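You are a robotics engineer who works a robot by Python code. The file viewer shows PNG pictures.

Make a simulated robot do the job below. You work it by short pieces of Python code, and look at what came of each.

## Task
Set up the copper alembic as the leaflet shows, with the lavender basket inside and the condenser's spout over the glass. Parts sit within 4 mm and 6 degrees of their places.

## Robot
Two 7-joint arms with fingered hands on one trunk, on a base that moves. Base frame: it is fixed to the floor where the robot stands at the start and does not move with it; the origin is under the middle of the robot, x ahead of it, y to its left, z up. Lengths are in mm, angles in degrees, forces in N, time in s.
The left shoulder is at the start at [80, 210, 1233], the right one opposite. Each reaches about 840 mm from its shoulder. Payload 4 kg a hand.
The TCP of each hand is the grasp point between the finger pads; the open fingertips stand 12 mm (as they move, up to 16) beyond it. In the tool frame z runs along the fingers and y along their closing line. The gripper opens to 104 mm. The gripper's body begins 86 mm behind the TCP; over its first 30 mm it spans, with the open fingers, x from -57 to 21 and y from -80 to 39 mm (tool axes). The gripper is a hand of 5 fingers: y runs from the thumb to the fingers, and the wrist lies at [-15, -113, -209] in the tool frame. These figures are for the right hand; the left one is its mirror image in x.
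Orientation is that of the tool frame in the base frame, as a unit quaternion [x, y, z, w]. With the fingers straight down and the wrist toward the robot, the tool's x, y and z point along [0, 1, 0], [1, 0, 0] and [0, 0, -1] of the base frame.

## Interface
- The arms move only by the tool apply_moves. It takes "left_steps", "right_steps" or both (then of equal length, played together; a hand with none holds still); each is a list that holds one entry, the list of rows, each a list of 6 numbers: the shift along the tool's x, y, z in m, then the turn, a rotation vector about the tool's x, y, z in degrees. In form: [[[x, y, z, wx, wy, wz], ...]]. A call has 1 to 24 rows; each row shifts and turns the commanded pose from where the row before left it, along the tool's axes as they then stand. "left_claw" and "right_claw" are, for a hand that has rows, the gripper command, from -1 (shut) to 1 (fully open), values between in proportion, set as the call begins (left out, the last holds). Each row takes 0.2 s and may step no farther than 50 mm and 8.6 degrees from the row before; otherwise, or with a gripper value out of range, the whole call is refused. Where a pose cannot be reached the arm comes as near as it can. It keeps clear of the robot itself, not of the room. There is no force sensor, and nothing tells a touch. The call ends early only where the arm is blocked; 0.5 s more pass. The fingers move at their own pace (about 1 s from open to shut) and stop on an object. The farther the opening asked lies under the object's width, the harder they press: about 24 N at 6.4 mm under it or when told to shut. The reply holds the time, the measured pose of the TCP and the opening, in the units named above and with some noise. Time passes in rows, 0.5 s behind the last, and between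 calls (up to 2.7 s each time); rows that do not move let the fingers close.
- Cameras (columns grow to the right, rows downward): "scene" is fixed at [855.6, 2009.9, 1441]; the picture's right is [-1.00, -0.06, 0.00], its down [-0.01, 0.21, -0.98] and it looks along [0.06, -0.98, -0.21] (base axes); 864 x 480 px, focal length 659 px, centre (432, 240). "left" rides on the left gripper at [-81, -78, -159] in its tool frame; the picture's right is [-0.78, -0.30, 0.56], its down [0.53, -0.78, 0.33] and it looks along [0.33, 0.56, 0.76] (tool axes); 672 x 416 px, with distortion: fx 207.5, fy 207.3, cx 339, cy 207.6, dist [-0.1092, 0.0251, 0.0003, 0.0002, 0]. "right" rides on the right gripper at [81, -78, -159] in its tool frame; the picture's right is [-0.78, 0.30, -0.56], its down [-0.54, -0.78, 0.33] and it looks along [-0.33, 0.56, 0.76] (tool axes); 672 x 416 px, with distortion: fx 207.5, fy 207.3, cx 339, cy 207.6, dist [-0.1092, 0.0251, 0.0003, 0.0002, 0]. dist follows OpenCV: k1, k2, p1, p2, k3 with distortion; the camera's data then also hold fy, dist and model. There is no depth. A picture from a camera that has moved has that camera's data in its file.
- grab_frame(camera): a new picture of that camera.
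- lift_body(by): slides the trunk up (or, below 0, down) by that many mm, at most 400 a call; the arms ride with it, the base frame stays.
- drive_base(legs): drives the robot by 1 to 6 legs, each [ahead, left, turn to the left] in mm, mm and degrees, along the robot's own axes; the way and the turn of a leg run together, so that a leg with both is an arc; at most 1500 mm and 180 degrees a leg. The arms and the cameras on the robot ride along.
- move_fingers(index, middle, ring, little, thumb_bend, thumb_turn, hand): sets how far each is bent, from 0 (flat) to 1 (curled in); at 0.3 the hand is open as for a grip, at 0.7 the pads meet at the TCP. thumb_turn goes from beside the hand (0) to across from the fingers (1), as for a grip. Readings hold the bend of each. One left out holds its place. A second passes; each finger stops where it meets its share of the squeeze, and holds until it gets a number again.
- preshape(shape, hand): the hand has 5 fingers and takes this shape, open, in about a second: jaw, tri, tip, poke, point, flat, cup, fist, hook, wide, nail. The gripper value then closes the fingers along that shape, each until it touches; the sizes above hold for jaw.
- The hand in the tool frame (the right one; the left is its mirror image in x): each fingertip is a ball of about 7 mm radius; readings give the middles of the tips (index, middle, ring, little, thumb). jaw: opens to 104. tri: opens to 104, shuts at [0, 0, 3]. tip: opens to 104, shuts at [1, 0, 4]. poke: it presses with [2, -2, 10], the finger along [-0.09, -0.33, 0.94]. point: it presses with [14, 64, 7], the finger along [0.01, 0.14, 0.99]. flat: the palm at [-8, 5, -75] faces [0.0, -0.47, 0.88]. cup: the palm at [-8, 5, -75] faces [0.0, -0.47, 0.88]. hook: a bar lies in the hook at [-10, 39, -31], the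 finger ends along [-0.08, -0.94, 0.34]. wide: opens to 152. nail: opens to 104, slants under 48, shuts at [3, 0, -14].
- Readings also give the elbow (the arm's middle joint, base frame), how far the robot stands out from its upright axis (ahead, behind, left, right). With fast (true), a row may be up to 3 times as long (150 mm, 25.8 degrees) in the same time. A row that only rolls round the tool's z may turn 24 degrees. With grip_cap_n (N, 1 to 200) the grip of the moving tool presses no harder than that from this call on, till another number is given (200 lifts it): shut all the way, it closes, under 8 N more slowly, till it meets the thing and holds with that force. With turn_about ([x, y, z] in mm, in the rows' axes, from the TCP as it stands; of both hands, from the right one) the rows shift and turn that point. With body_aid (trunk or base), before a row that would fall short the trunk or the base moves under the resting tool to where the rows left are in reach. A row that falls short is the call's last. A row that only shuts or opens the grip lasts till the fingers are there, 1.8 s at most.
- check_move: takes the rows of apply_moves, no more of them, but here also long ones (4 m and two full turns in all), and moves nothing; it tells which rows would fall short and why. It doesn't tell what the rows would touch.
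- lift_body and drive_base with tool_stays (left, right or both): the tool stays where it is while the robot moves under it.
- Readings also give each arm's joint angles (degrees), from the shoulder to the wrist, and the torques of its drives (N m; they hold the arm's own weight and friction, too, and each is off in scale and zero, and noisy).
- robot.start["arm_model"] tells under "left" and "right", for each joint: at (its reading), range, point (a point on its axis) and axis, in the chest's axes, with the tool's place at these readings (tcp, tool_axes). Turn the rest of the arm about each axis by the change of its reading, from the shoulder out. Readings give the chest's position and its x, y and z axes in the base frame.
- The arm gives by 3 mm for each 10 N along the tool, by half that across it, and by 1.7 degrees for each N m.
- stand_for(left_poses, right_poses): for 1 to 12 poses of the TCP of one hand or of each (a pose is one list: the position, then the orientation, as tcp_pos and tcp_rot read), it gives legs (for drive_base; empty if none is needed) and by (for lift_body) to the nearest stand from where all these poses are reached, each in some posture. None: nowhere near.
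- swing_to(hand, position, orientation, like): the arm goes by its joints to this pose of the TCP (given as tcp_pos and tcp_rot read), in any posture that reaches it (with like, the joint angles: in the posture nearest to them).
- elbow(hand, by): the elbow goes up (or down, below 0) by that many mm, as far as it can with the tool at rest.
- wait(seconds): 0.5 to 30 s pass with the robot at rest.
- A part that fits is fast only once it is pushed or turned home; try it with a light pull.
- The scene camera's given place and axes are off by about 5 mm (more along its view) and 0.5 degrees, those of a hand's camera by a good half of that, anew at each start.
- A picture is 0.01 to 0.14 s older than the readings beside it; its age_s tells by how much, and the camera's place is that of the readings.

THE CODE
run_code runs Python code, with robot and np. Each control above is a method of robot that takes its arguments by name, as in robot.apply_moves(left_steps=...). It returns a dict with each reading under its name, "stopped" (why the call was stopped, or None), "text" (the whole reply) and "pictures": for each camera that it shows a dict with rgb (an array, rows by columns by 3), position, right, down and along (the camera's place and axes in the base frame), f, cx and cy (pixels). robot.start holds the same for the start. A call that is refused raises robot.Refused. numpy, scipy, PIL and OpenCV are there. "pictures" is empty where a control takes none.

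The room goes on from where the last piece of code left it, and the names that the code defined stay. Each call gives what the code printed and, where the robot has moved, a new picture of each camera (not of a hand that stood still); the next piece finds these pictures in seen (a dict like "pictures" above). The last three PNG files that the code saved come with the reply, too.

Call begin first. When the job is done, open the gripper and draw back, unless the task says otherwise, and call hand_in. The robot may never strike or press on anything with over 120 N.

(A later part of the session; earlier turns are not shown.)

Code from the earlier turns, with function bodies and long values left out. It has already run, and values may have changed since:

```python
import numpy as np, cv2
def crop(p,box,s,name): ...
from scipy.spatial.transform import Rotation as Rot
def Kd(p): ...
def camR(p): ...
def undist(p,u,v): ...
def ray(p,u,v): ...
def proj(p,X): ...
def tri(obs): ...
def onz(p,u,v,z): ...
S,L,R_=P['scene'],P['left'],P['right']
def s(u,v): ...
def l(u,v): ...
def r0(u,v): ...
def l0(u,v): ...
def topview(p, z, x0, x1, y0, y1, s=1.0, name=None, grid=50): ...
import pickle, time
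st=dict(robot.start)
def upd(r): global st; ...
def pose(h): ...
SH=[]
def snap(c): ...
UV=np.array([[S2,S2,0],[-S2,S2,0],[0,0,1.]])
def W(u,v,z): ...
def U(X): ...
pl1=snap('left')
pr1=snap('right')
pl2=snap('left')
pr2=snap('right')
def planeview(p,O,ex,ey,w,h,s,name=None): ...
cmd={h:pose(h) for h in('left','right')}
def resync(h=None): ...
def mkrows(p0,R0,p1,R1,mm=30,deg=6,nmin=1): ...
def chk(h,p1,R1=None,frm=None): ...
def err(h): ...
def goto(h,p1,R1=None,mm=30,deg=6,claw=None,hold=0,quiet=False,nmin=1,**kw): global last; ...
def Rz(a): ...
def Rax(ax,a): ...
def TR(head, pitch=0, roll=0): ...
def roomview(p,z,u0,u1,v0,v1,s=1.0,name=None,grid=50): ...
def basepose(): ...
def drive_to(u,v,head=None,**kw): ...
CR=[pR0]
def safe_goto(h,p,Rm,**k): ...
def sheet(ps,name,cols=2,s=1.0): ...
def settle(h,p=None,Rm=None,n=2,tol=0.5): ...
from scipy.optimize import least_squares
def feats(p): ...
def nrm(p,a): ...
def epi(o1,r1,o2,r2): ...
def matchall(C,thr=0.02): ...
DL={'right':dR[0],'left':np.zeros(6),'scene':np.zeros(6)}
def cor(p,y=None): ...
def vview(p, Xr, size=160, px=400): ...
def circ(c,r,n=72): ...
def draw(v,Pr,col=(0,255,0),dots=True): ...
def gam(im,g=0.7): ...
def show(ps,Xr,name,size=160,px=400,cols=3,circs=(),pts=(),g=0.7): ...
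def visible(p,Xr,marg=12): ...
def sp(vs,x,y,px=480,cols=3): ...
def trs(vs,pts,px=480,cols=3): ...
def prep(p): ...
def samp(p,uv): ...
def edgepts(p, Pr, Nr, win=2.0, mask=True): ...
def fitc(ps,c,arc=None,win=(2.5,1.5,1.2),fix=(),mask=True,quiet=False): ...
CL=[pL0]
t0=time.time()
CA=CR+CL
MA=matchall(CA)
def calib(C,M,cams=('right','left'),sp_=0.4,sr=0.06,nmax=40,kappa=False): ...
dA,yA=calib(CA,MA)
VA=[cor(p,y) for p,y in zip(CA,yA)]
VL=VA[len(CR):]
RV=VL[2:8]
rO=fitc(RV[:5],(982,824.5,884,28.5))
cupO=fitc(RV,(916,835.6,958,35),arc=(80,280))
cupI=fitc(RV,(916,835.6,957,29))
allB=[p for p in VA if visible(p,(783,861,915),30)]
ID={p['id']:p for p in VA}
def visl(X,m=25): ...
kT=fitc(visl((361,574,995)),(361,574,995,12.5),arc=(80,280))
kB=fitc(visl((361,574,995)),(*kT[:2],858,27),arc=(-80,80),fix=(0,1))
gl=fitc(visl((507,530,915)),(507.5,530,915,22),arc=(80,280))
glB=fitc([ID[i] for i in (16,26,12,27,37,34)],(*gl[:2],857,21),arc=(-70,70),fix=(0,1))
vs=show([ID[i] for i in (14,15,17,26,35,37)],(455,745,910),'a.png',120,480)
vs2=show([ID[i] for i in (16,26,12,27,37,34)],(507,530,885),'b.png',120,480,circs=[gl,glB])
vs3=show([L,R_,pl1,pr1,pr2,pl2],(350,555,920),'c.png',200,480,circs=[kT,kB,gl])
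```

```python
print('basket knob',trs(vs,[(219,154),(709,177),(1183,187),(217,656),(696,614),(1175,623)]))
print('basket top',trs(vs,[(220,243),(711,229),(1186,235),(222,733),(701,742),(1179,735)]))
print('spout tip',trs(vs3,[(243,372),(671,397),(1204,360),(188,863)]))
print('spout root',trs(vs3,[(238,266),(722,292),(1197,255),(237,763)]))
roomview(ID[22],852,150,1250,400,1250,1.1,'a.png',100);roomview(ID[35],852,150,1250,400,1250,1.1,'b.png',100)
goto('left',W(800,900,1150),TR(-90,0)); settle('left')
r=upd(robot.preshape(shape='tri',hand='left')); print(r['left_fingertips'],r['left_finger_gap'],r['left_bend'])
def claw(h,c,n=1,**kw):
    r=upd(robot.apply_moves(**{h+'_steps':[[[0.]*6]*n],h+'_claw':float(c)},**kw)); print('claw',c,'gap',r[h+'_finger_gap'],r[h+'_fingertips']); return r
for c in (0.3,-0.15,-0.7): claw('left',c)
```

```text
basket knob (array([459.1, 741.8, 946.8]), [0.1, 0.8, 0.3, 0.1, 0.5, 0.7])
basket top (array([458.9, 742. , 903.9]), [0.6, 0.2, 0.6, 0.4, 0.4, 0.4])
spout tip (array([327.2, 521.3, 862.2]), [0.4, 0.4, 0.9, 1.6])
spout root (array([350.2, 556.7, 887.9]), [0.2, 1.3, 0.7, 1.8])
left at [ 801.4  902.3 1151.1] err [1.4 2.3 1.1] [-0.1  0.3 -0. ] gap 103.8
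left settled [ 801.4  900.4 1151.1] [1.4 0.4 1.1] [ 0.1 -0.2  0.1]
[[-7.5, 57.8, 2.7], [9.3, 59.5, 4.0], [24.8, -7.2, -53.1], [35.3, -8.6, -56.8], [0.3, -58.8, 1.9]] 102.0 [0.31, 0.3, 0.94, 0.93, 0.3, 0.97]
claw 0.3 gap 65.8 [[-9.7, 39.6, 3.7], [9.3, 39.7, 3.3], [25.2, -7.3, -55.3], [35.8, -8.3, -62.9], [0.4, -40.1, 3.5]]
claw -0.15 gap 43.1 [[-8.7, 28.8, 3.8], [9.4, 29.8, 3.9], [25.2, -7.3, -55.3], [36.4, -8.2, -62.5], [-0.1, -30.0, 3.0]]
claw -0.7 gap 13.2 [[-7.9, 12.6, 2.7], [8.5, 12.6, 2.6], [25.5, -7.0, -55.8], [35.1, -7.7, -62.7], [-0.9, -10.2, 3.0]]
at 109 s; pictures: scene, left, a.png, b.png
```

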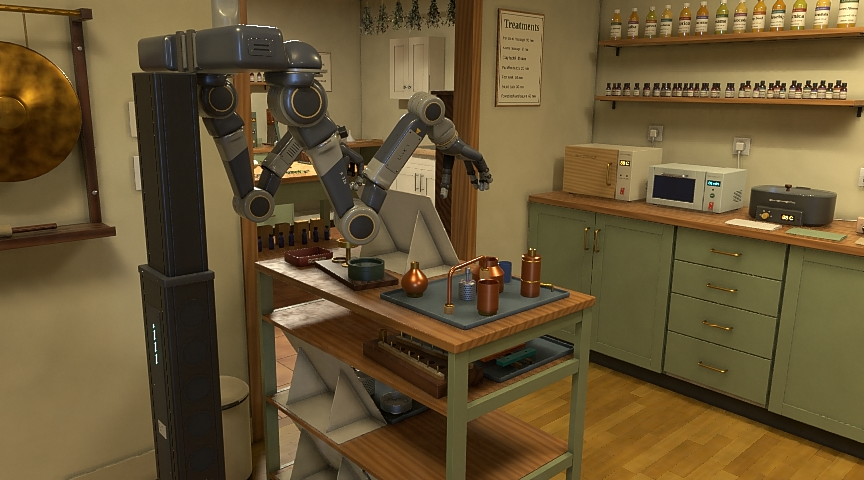

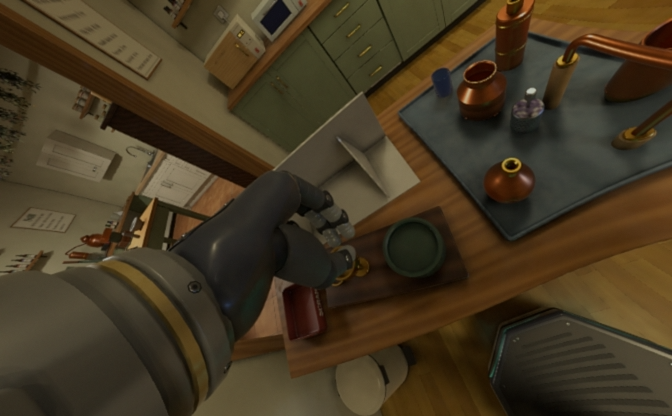

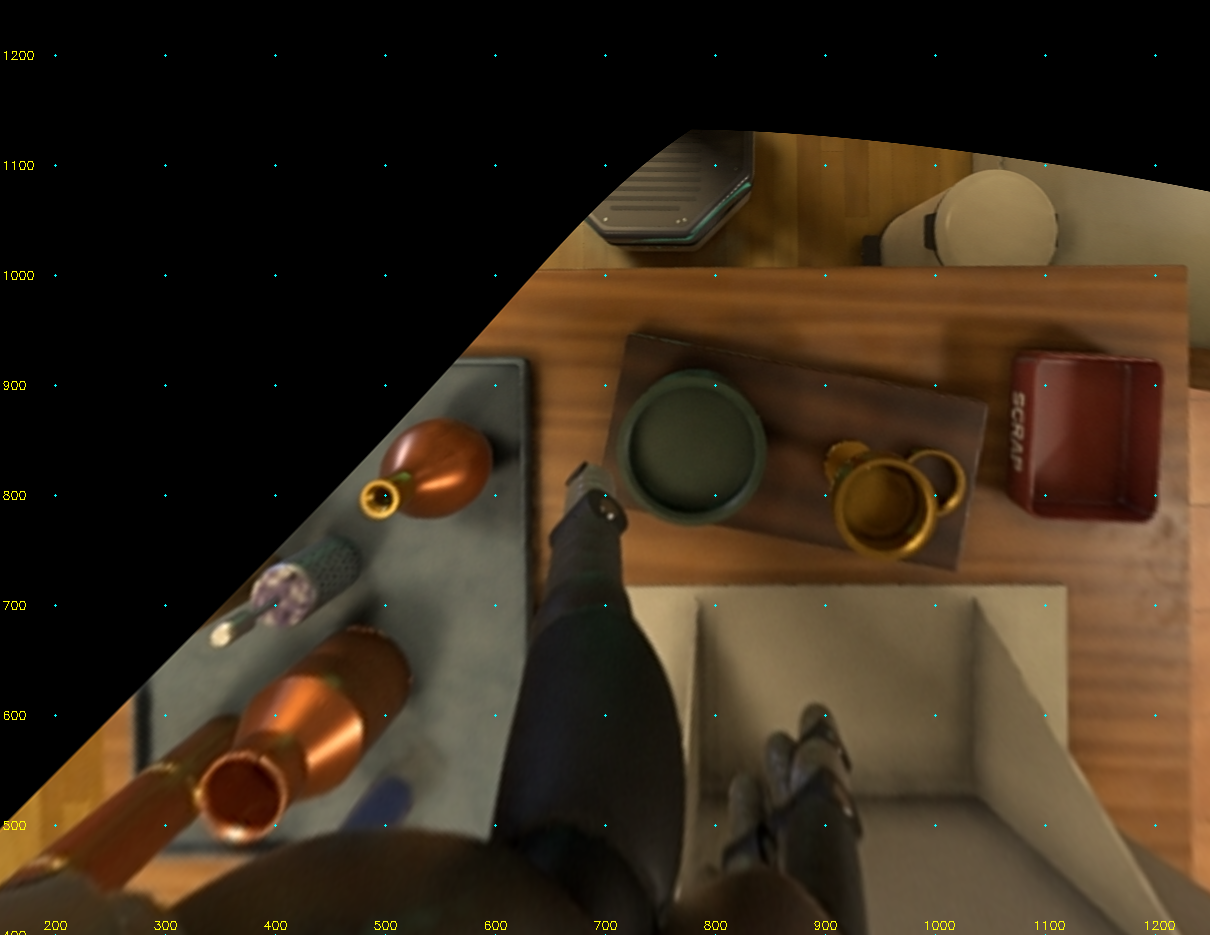

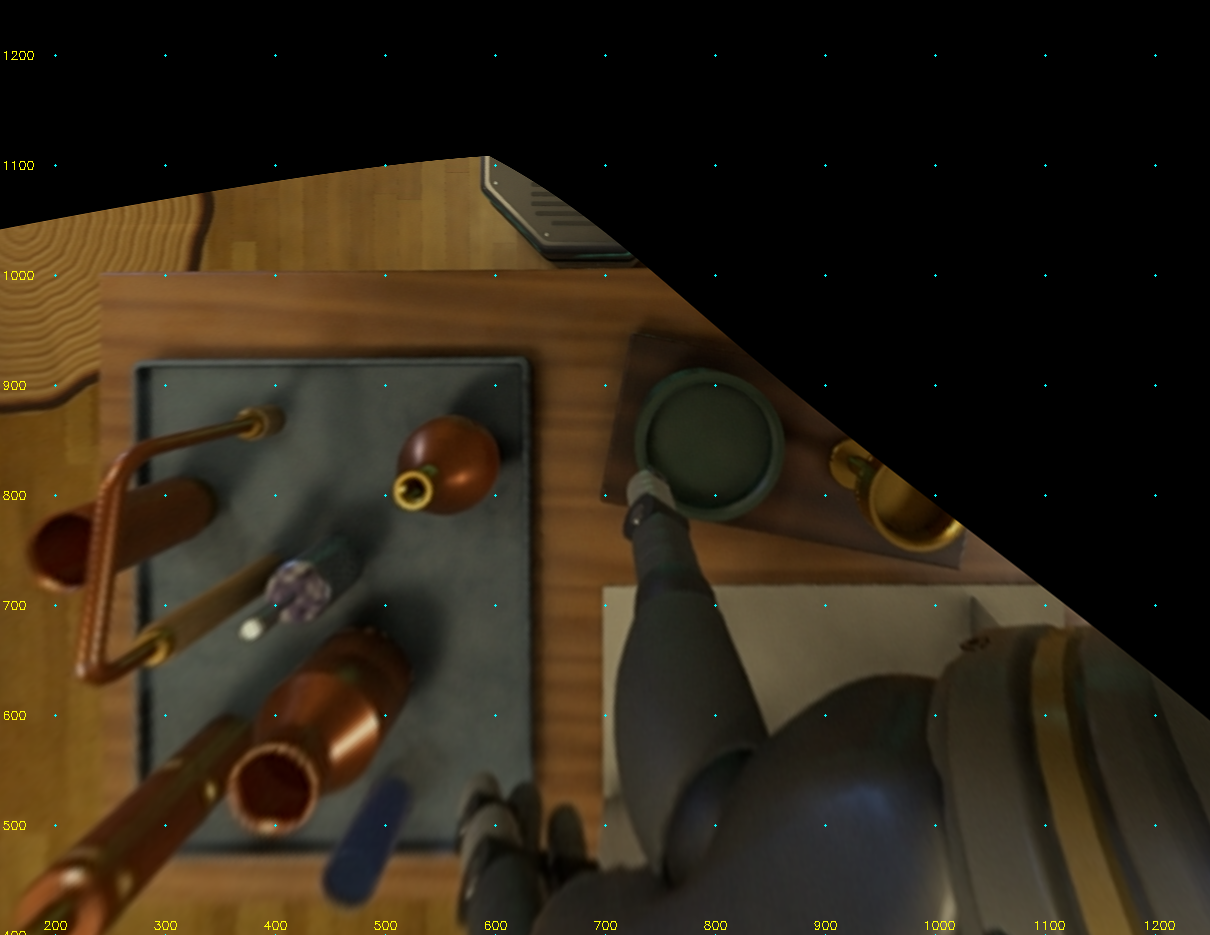

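```python
claw('left',0.4)
goto('left',W(800,880,1230),TR(-90,0))
goto('right',W(350,880,1230),TR(-90,0))
drive_to(380,1297,-90)
r=upd(robot.lift_body(by=-90)); resync(); print(st['chest position'],U(st['left_tcp_pos']),U(st['left_elbow']),U(st['right_elbow']))
for hd in (-90,-100,-110):
    print(hd,chk('left',W(507.5,529.2,900),TR(hd))[:300])
```

```text
claw 0.4 gap 73.8 [[-8.7, 44.6, 4.0], [9.3, 43.2, 4.0], [25.5, -7.0, -55.8], [36.3, -8.1, -61.7], [-0.2, -44.2, 3.4]]
left at [ 800.4  880.1 1231.6] err [0.4 0.1 1.6] [ 0.2 -0.3  0.1] gap 74.0
right at [ 350.1  877.9 1228.4] err [ 0.1 -2.1 -1.6] [0.1 0.1 0.1] gap 103.6
base [ 374.8 1297.9  -90. ]
[1182.0, 649.3, 1321.8] [ 555.6  795.1 1142.5] [ 583.7 1040.1 1082.3] [ 145.9 1033.6 1083.3]
-90 left hand would fall short: row 7 (row 7: joint 4 at its end (1 is at the shoulder); short by 18.0 mm and 0.0 degrees; the last pose is in reach with the trunk moved by -50.0 mm; with body_aid the robot looks for a place from which the rows are in reach)
left fingertips at the last pose, as now bent
-100 left hand would fall short: row 7 (row 7: joint 4 at its end (1 is at the shoulder); short by 19.0 mm and 1.0 degrees; the last pose is in reach with the trunk moved by -100.0 mm; with body_aid the robot looks for a place from which the rows are in reach)
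left fingertips at the last pose, as now ben
-110 left hand would fall short: row 7 (row 7: joint 4 at its end (1 is at the shoulder); short by 26.0 mm and 1.0 degrees; the last pose is in reach with the trunk moved by -100.0 mm; with body_aid the robot looks for a place from which the rows are in reach)
left fingertips at the last pose, as now ben
at 117 s; pictures: scene, right, left
```

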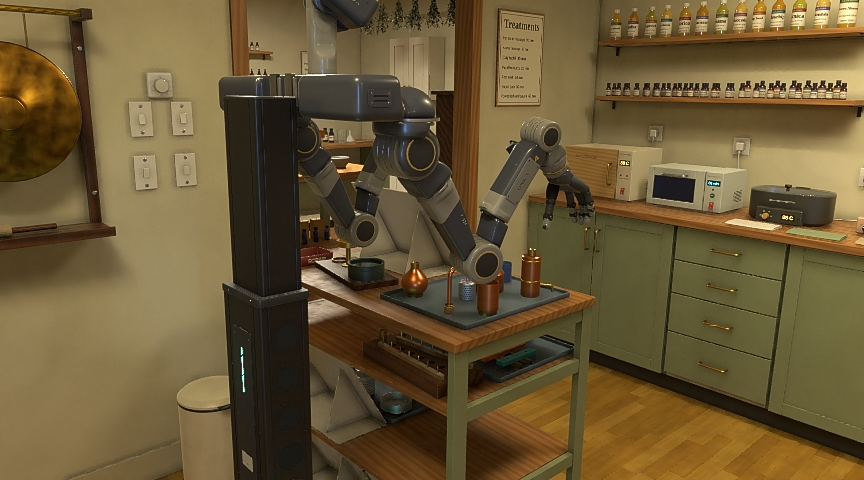

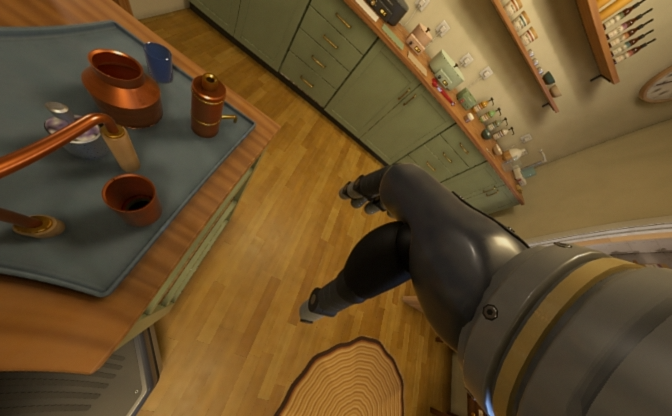

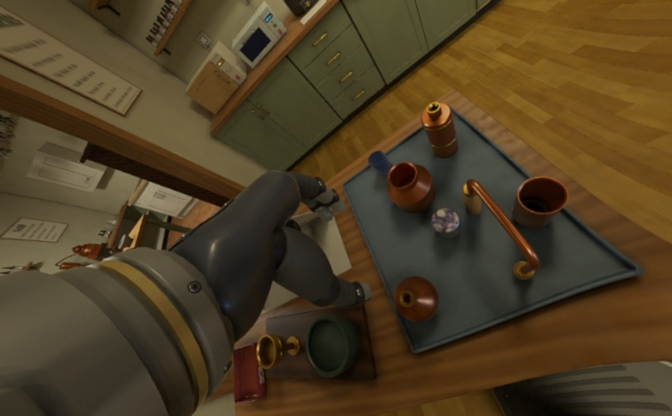

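```python
drive_to(320,1290,-90)
goto('left',W(520,700,1150),TR(-90))
r=upd(robot.lift_body(by=-70)); resync(); print(st['chest position'],U(st['left_tcp_pos']),U(st['left_elbow']),U(st['right_elbow']))
for hd in (-90,-100):
    for z in (900,1050): print(hd,chk('left',W(507.5,529.2,z),TR(hd))[:200])
```

```text
base [ 322.3 1290.8  -90. ]
left at [ 523.3  700.7 1149.8] err [ 3.3  0.7 -0.2] [ 0.1  0.  -0. ] gap 74.0
[1136.7, 682.9, 1251.6] [ 522.6  700.9 1077.9] [ 542.8  990.  1044.6] [  92.5 1027.3 1013.2]
-90 every row is in reach
left fingertips at the last pose, as now bent (base frame): [[695.0, -10.0, 898.0], [709.0, -22.0, 898.0], [755.0, 2.0, 957.0], [765.0, -6.0, 963.0], [764.0, 45.0, 898.0]]
-90 every row is in reach
left fingertips at the last pose, as now bent (base frame): [[696.0, -10.0, 1048.0], [709.0, -22.0, 1048.0], [756.0, 2.0, 1107.0], [765.0, -6.0, 1113.0], [764.0, 46.0, 1048.0]]
-100 every row is in reach
left fingertips at the last pose, as now bent (base frame): [[692.0, -3.0, 898.0], [703.0, -18.0, 898.0], [753.0, -2.0, 957.0], [761.0, -11.0, 963.0], [769.0, 40.0, 898.0]]
-100 every row is in reach
left fingertips at the last pose, as now bent (base frame): [[692.0, -3.0, 1048.0], [703.0, -17.0, 1048.0], [754.0, -2.0, 1107.0], [761.0, -11.0, 1113.0], [769.0, 40.0, 1048.0]]
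at 121 s; pictures: scene, right, left
```

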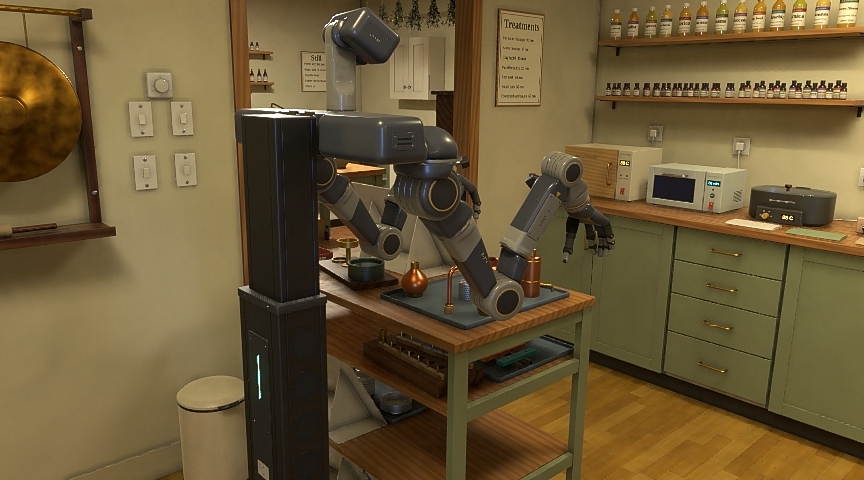

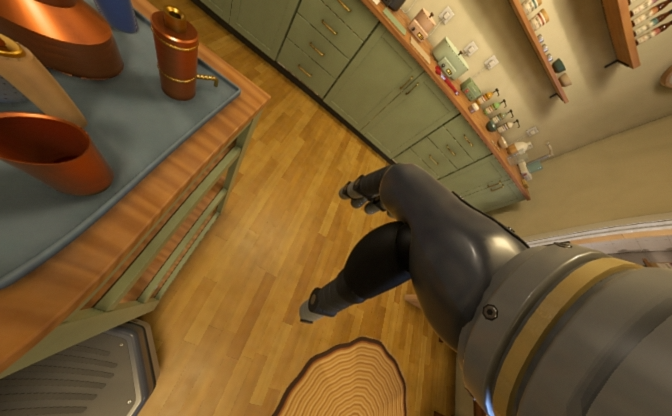

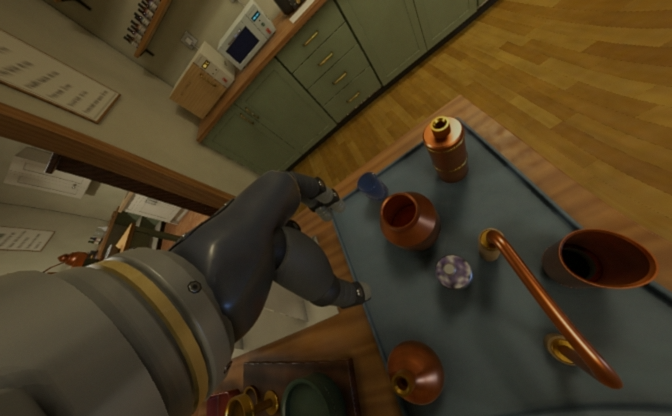

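```python
def meas(h,n=4):
    Ps=[];Qs=[]
    for i in range(n):
        r=upd(robot.apply_moves(**{h+'_steps':[[[0.]*6]]})); Ps.append(r[h+'_tcp_pos']); Qs.append(r[h+'_tcp_rot'])
    return np.mean(Ps,0),Rot.from_quat(Qs).mean().as_matrix(),np.std(Ps,0)
def settle(h,p=None,Rm=None,n=2,tol=0.6):
    p=cmd[h][0] if p is None else np.array(p,float); Rm=cmd[h][1] if Rm is None else Rm
    for i in range(n+1):
        pm,Rmm,sd=meas(h); e=U(pm-p); ea=np.degrees(U(Rot.from_matrix(Rmm@Rm.T).as_rotvec()))
        if (np.linalg.norm(e)<tol and np.linalg.norm(ea)<0.25) or i==n: break
        cmd[h]=(pm,Rmm); goto(h,p,Rm,hold=1,quiet=True)
    cmd[h]=(p,Rm); print(h,'settled err',e,ea,'sd',sd)
G=[]
goto('left',W(507.5,560,1040),TR(-100)); G.append(snap('left'))
goto('left',W(507.5,529.2,980),TR(-100)); settle('left'); G.append(snap('left'))
goto('left',W(507.5,529.2,945),mm=15,hold=2); G.append(snap('left'))
print(U(st['left_elbow']))
g2=fitc(G,gl,arc=(80,280),mask=False)
vs=show(G,(507,530,900),'a.png',150,480,circs=[gl,(*gl[:2],857,22)],g=0.6)
```

```text
left at [ 507.8  560.6 1042.7] err [0.3 0.6 2.7] [-0.1  0.2 -0. ] gap 74.0
left at [509.  529.1 982.7] err [ 1.5 -0.1  2.7] [-0.2  0.2 -0. ] gap 74.0
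left settled err [-0.1 -0.3 -0.9] [-0.   0.1 -0. ] sd [0. 0. 0.]
left at [507.1 527.6 943.9] err [-0.4 -1.6 -1.1] [-0.   0.1 -0. ] gap 74.0
[ 532.9  937.9 1123.7]
  fit [510.5 523.9 904.2  23.3] n 119 med 0.18
at 130 s; pictures: scene, left, a.png
```

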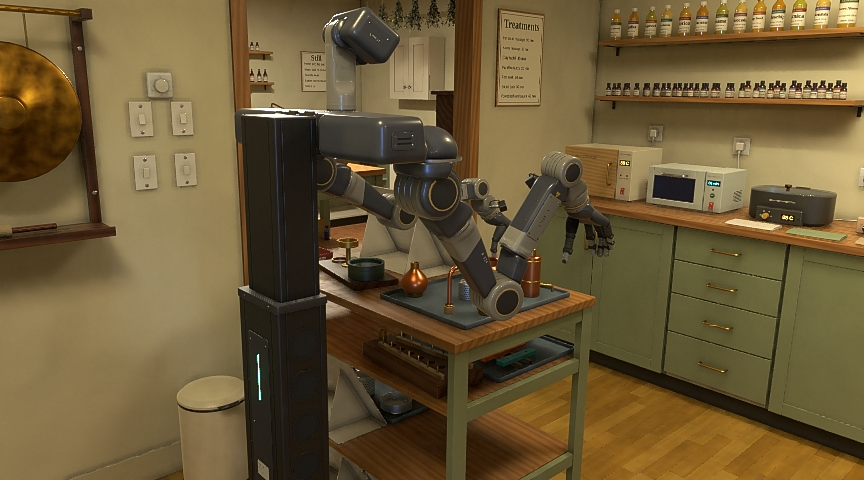

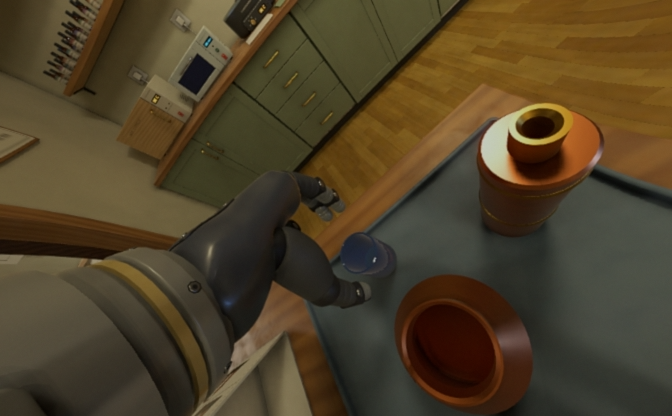

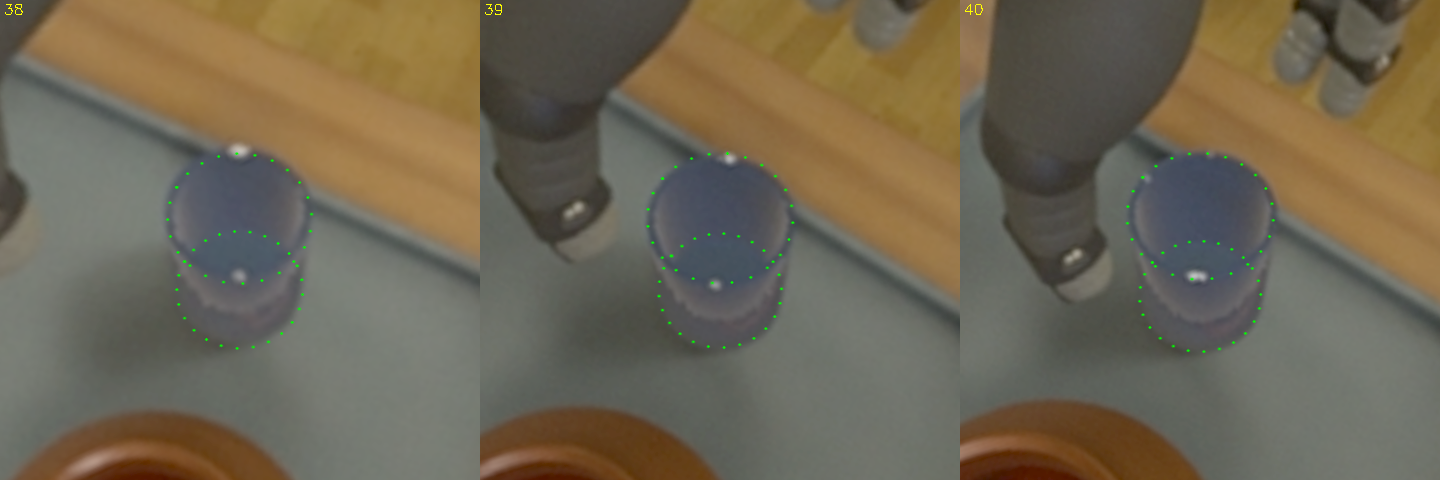

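```python
def settle(h,p=None,Rm=None,n=1,tol=1.0,gain=0.8):
    p=cmd[h][0] if p is None else np.array(p,float); Rm=cmd[h][1] if Rm is None else Rm
    for i in range(n+1):
        pm,Rmm=pose(h); e=U(pm-p); rv=Rot.from_matrix(Rmm@Rm.T).as_rotvec(); ea=np.degrees(U(rv))
        if (np.linalg.norm(e)<tol and np.linalg.norm(ea)<0.4) or i==n: break
        cmd[h]=(p+gain*(pm-p),Rot.from_rotvec(gain*rv).as_matrix()@Rm); goto(h,p,Rm,hold=2,quiet=True)
    cmd[h]=(p,Rm); print(h,'settled err',e,ea)
goto('left',W(507.5,529.7,901),mm=10,hold=2); settle('left')
pre=snap('left'); gp=pose('left')
claw('left',-1,grip_cap_n=8); r=claw('left',-1,n=3)
post=snap('left')
vs=show([pre,post],(507,530,900),'a.png',150,600,cols=2,circs=[gl,(*gl[:2],857,22)],g=0.6)
```

```text
left at [505.5 529.8 901.4] err [-2.   0.1  0.4] [-0.1  0.1 -0. ] gap 74.0
left settled err [ 0.5 -0.8 -0.8] [ 0.3 -0.1 -0. ]
claw -1 gap 37.4 [[-9.4, 23.4, 4.0], [8.6, 22.0, 3.4], [25.5, -7.0, -55.8], [35.7, -8.3, -62.2], [0.1, -29.8, 3.7]]
claw -1 gap 36.1 [[-9.4, 23.4, 4.0], [8.6, 22.0, 3.4], [24.8, -6.3, -63.4], [37.3, -7.7, -70.2], [0.2, -29.2, 3.4]]
at 136 s; pictures: scene, left, a.png
```

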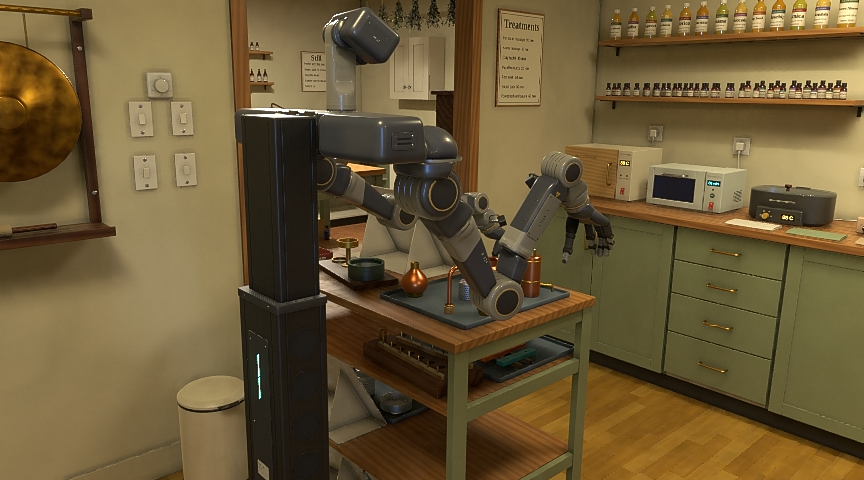

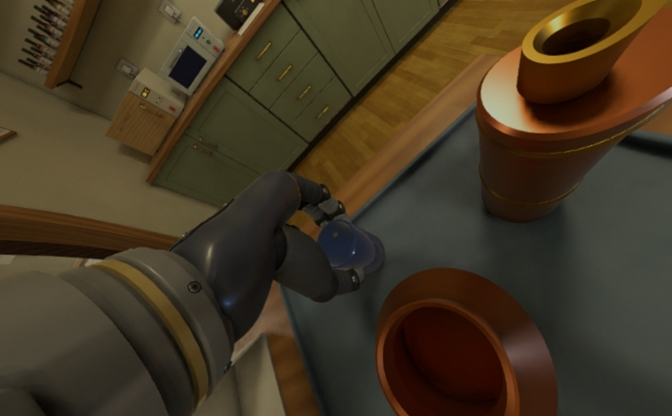

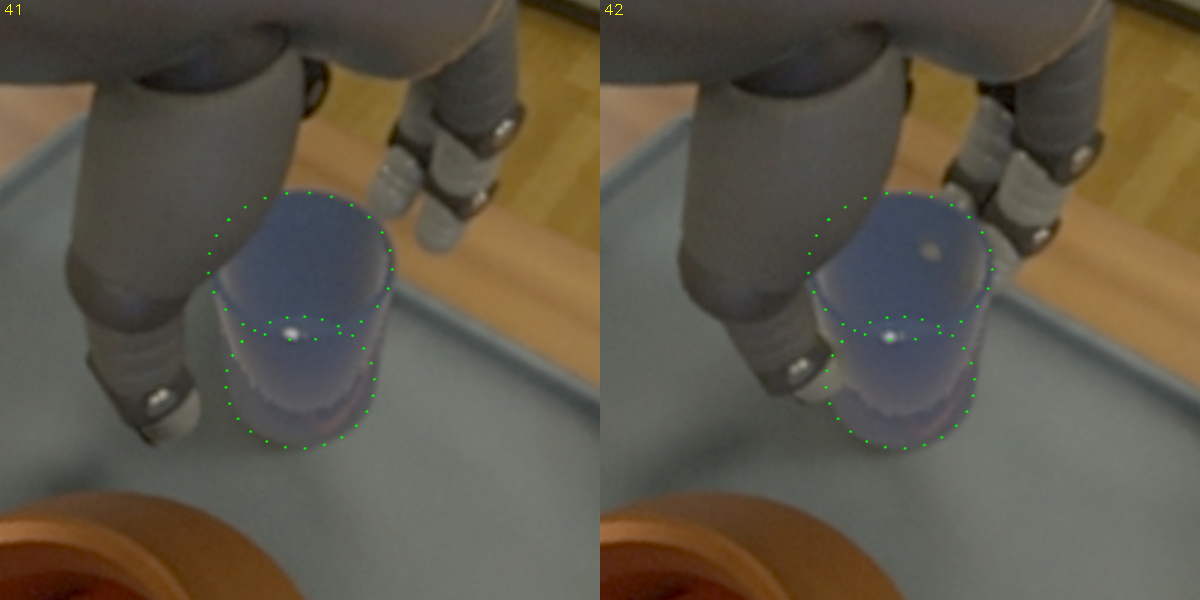

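```python
def totool(p_pose,Pr):  # room pts -> tool frame
    return (np.atleast_2d(Pr)@UV.T-p_pose[0])@p_pose[1]
def fromtool(p_pose,Pt): return (np.atleast_2d(Pt)@p_pose[1].T+p_pose[0])@UV
def tpose(p):  # tool pose that belongs to a picture (from the camera's reported place)
    return p['tcp'],Rot.from_quat(p['q']).as_matrix()
gp=tpose(post)
HG=[totool(gp,circ(gl[:3],22,28)),totool(gp,circ((*gl[:2],857),22,28))]
goto('left',W(507.5,529.7,925),mm=8,hold=1); a=snap('left')
goto('left',W(507.5,535,1050),mm=25,hold=1); b=snap('left')
def showheld(ps,H,name,size=130,px=500,cols=3,off=(0,0,15),g=0.6,extra=()):
    vs=[]
    for p in ps:
        tp=p.get('held',tpose(p)); v=vview(cor(p),fromtool(tp,off)[0],size,px); v['rgb']=gam(v['rgb'],g)
        for c in H: draw(v,fromtool(tp,c))
        for c in extra: draw(v,circ(c[:3],c[3],int(max(16,c[3]*1.2))),(255,0,255))
        vs.append(v)
    sheet(vs,name,cols); return vs
vs=showheld([post,a,b],HG,'a.png'); print(st['left_fingertips'])
```

```text
left at [507.8 528.6 923.1] err [ 0.3 -1.1 -1.9] [ 0.2 -0.2  0.1] gap 35.7
left at [ 507.5  535.6 1048.7] err [-0.   0.6 -1.3] [ 0.3 -0.1  0.1] gap 35.7
[[-9.4, 23.4, 4.0], [8.6, 22.0, 3.4], [25.2, -3.8, -65.8], [37.5, -4.7, -71.4], [0.2, -29.2, 3.4]]
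at 139 s; pictures: scene, left, a.png
```

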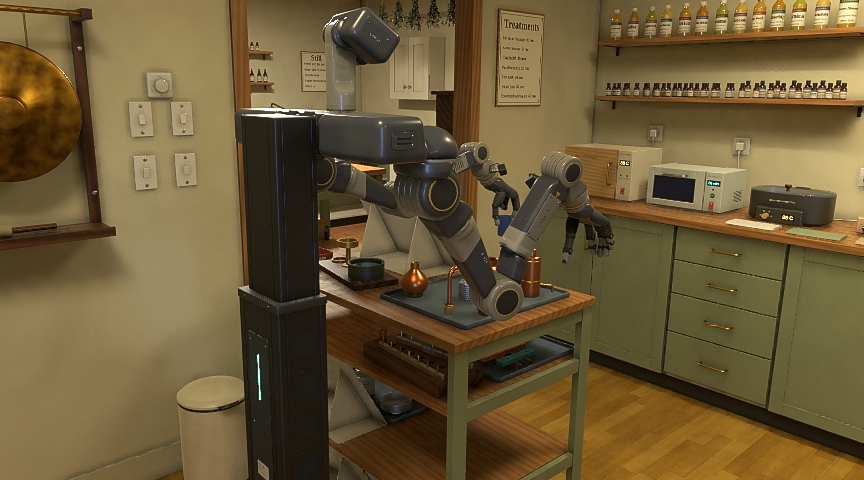

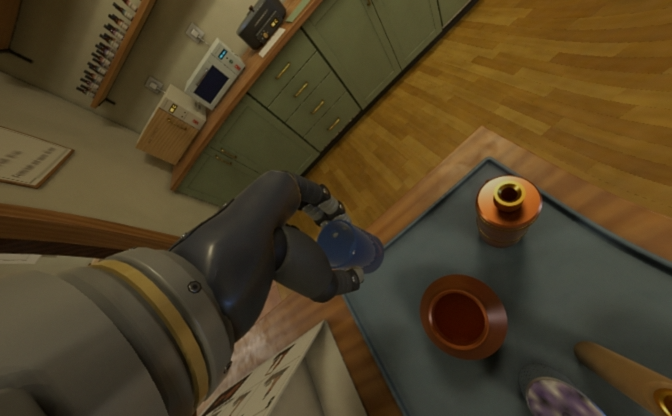

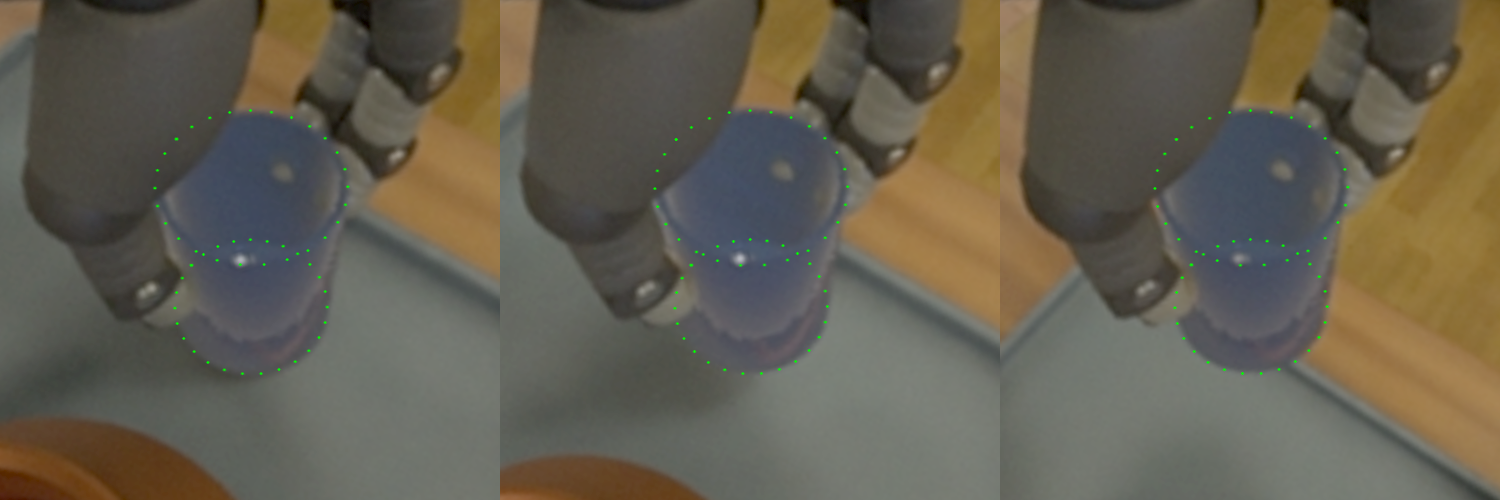

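```python
goto('left',W(520,600,1080),mm=25,quiet=True); goto('left',W(540,790,1080),mm=30)
upd(robot.lift_body(by=150)); resync()
drive_to(330,1345,-90); drive_to(770,1345,-90)
print(U(st['left_tcp_pos']),U(st['right_tcp_pos']),st['chest position'])
goto('left',W(982.6,822.6,1030),TR(-101)); settle('left')
a=snap('left'); print(U(st['left_elbow']))
ring=np.array([982.6,822.6,880,23.5])
vs=showheld([a],HG,'a.png',size=250,px=700,cols=1,off=(0,0,70),extra=[ring,rO,cupO])
```

```text
left at [ 540.2  789.4 1080. ] err [ 0.2 -0.6  0. ] [ 0.3 -0.1 -0.1] gap 36.1
base [ 329.4 1346.3  -89.6]
base [ 766.2 1339.9  -90.3]
[ 980.3  837.4 1229.8] [ 489.8  836.4 1218.8] [1487.3, 403.0, 1400.7]
left at [ 982.4  824.1 1030.9] err [-0.2  1.5  0.9] [-0.2  0.2 -0.2] gap 35.4
left settled err [-1.4  0.2 -1. ] [ 0.  -0.1  0.2]
[ 986.3 1199.5 1106.8]
at 153 s; pictures: scene, right, left, a.png
```

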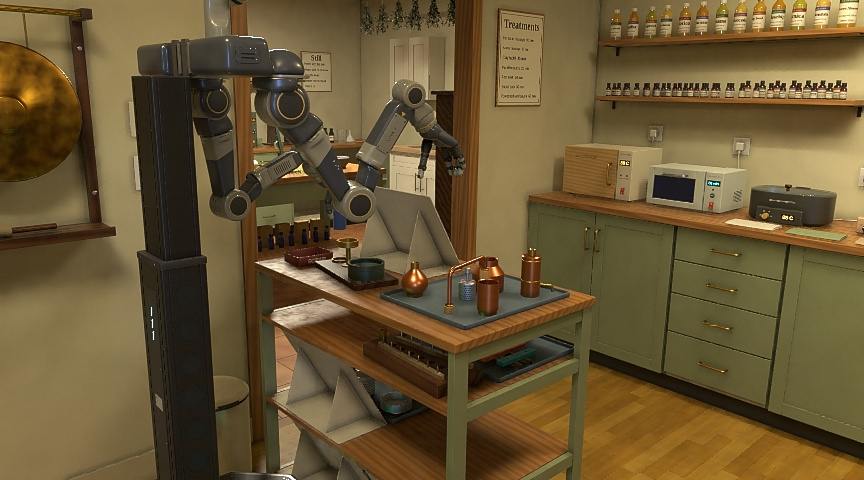

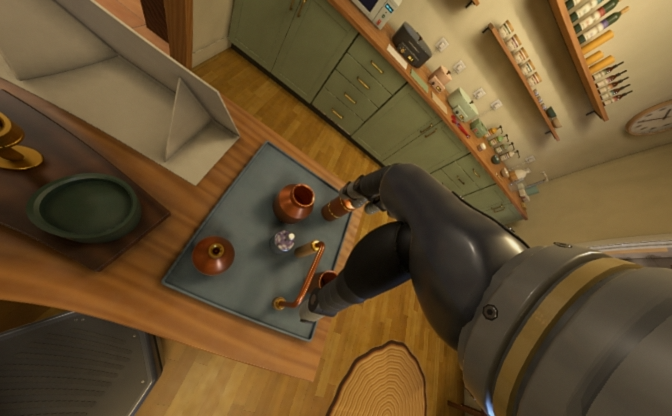

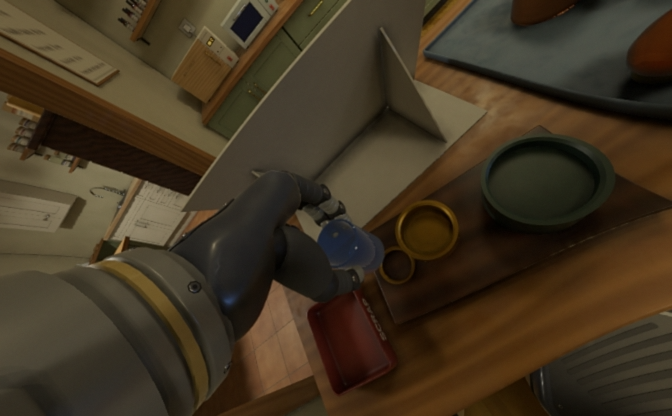

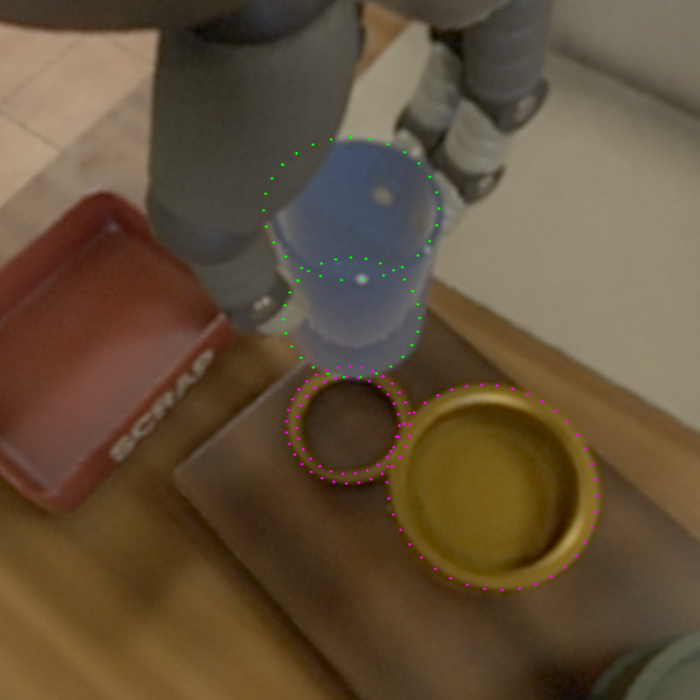

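```python
MT={}
for h in('left','right'):
    ps=[p for p in SH if p['cam']==h and 'tcp' in p and p['id']>=12]
    ts=np.array([(p['position']-p['tcp'])@Rot.from_quat(p['q']).as_matrix() for p in ps]); Rs=Rot.from_matrix([Rot.from_quat(p['q']).as_matrix().T@camR(p) for p in ps])
    MT[h]=(ts.mean(0),Rs.mean().as_matrix()); print(h,np.round(ts.mean(0),2).tolist(),np.round(ts.std(0),2).tolist(),np.round(np.degrees((Rs*Rs.mean().inv()).magnitude()).mean(),3))
def tpose(p):
    t,Rm=MT[p['cam']]; Rt=camR(p)@Rm.T; return p['position']-Rt@t,Rt
print(st['left_fingertips'])
vs=showheld([post,b,a],HG,'a.png')
```

```text
left [-80.74, -78.31, -159.08] [0.87, 0.94, 0.72] 0.118
right [81.39, -77.72, -160.16] [1.06, 0.6, 0.71] 0.119
[[-9.4, 23.4, 4.0], [8.4, 22.4, 3.7], [25.2, -3.8, -65.8], [37.5, -4.7, -71.4], [-0.8, -28.8, 3.1]]
at 153 s; pictures: a.png
```

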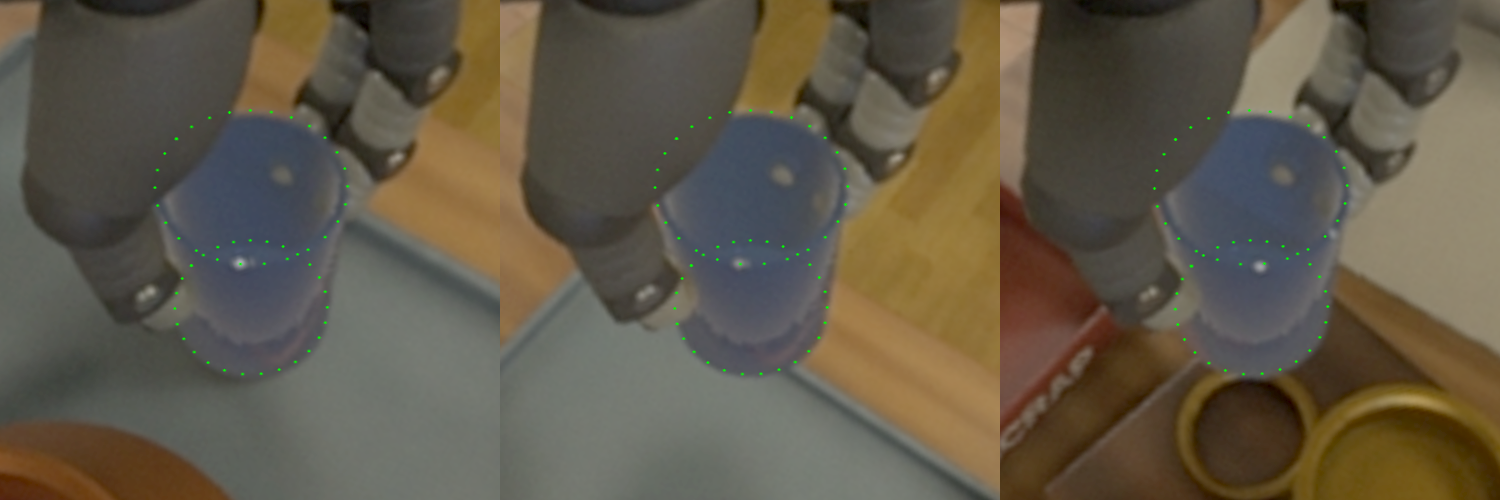

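```python
gp=tpose(post)
HG=[totool(gp,circ(gl[:3],22,28)),totool(gp,circ((*gl[:2],857),22,28))]
gB=totool(gp,[gl[0],gl[1],857])[0]; print('glass bottom in tool',gB, 'axis',(gp[1].T@[0,0,-1])*100)
def place_pose(Pt,Xr,Rm): return W(*Xr)-Rm@np.array(Pt)
Rg=TR(-101)
goto('left',place_pose(gB,(982.6,822.6,940),Rg),Rg,mm=15,hold=2); a=snap('left')
goto('left',place_pose(gB,(982.6,822.6,895),Rg),Rg,mm=10,hold=2); b=snap('left')
for p in (a,b):
    print('bottom',fromtool(tpose(p),gB)); c=fitc([p],cupO,arc=(80,280),fix=(2,3),mask=False); print('cup off',c-cupO)
vs=showheld([a,b],HG,'a.png',size=150,px=700,cols=2,off=(0,0,45),extra=[ring,rO,cupO])
```

```text
glass bottom in tool [-1.1 -0.7 43.2] axis [ -0.1   0.6 100. ]
left at [983.8 822.2 982.4] err [ 0.2  0.5 -0.8] [ 0.  -0.1  0.2] gap 35.4
left at [982.9 821.7 937. ] err [-0.6  0.  -1.2] [ 0.  -0.1  0.2] gap 35.4
bottom [[982.1 823.6 940.5]]
  fit [915.9 835.3 959.5  34.2] n 46 med 0.24
cup off [0.  0.1 0.  0. ]
bottom [[982.2 823.2 895. ]]
  fit [915.8 836.4 959.5  34.2] n 44 med 0.13
cup off [-0.   1.2  0.   0. ]
at 156 s; pictures: scene, left, a.png
```

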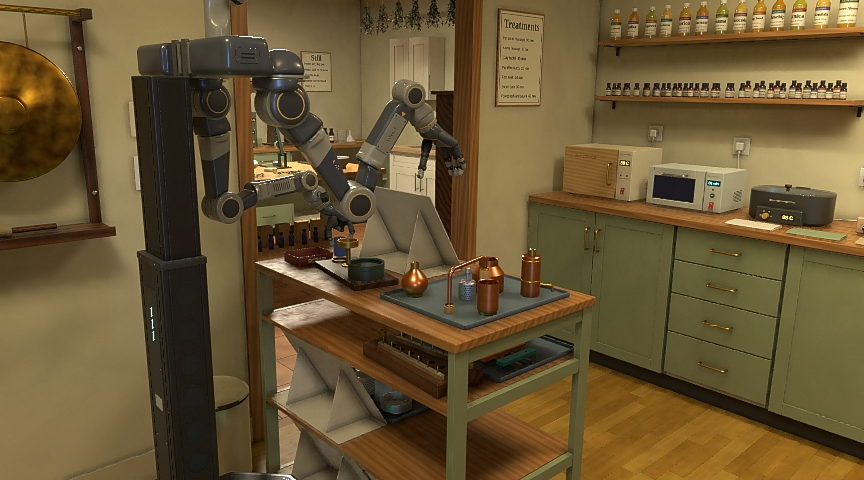

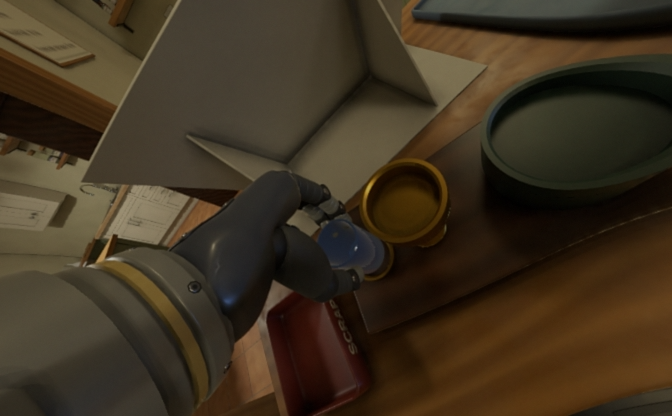

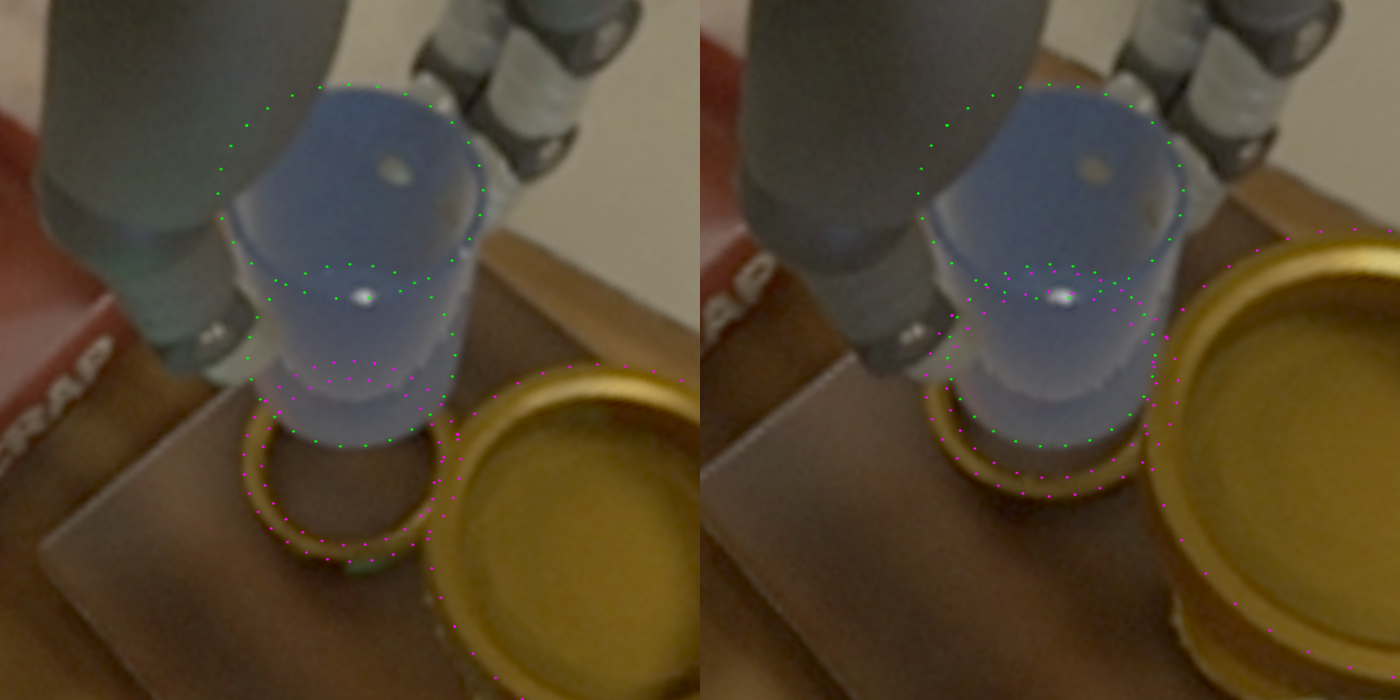

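```python
def rel(h,du=0,dv=0,dz=0,**k): return goto(h,cmd[h][0]+W(du,dv,dz),**k)
rel('left',1.1,0.8,-10,mm=5,hold=2); a=snap('left')
rel('left',0,0,-8,mm=3,hold=2); b=snap('left')
rel('left',0,0,-5,mm=2,hold=2); c=snap('left')
for p in (a,b,c): print('bottom',fromtool(tpose(p),gB))
print(st['left_fingertips'])
vs=showheld([a,b,c],HG,'a.png',size=110,px=520,cols=3,off=(0,0,25),extra=[ring,rO,cupO])
```

```text
left at [984.9 822.6 928.7] err [0.2 0.1 0.5] [ 0.  -0.1  0.2] gap 35.4
left at [985.1 822.9 919.4] err [ 0.5  0.4 -0.8] [ 0.  -0.1  0.2] gap 35.4
left at [983.5 821.7 917.4] err [-1.2 -0.8  2.2] [ 0.  -0.1  0.2] gap 35.8
bottom [[982.8 823.1 884.5]]
bottom [[984.8 823.3 877. ]]
bottom [[983.3 823.3 873.1]]
[[-9.4, 23.4, 4.0], [8.4, 22.4, 3.7], [25.2, -3.8, -65.8], [37.5, -4.7, -71.4], [-0.8, -28.8, 3.1]]
at 159 s; pictures: scene, left, a.png
```

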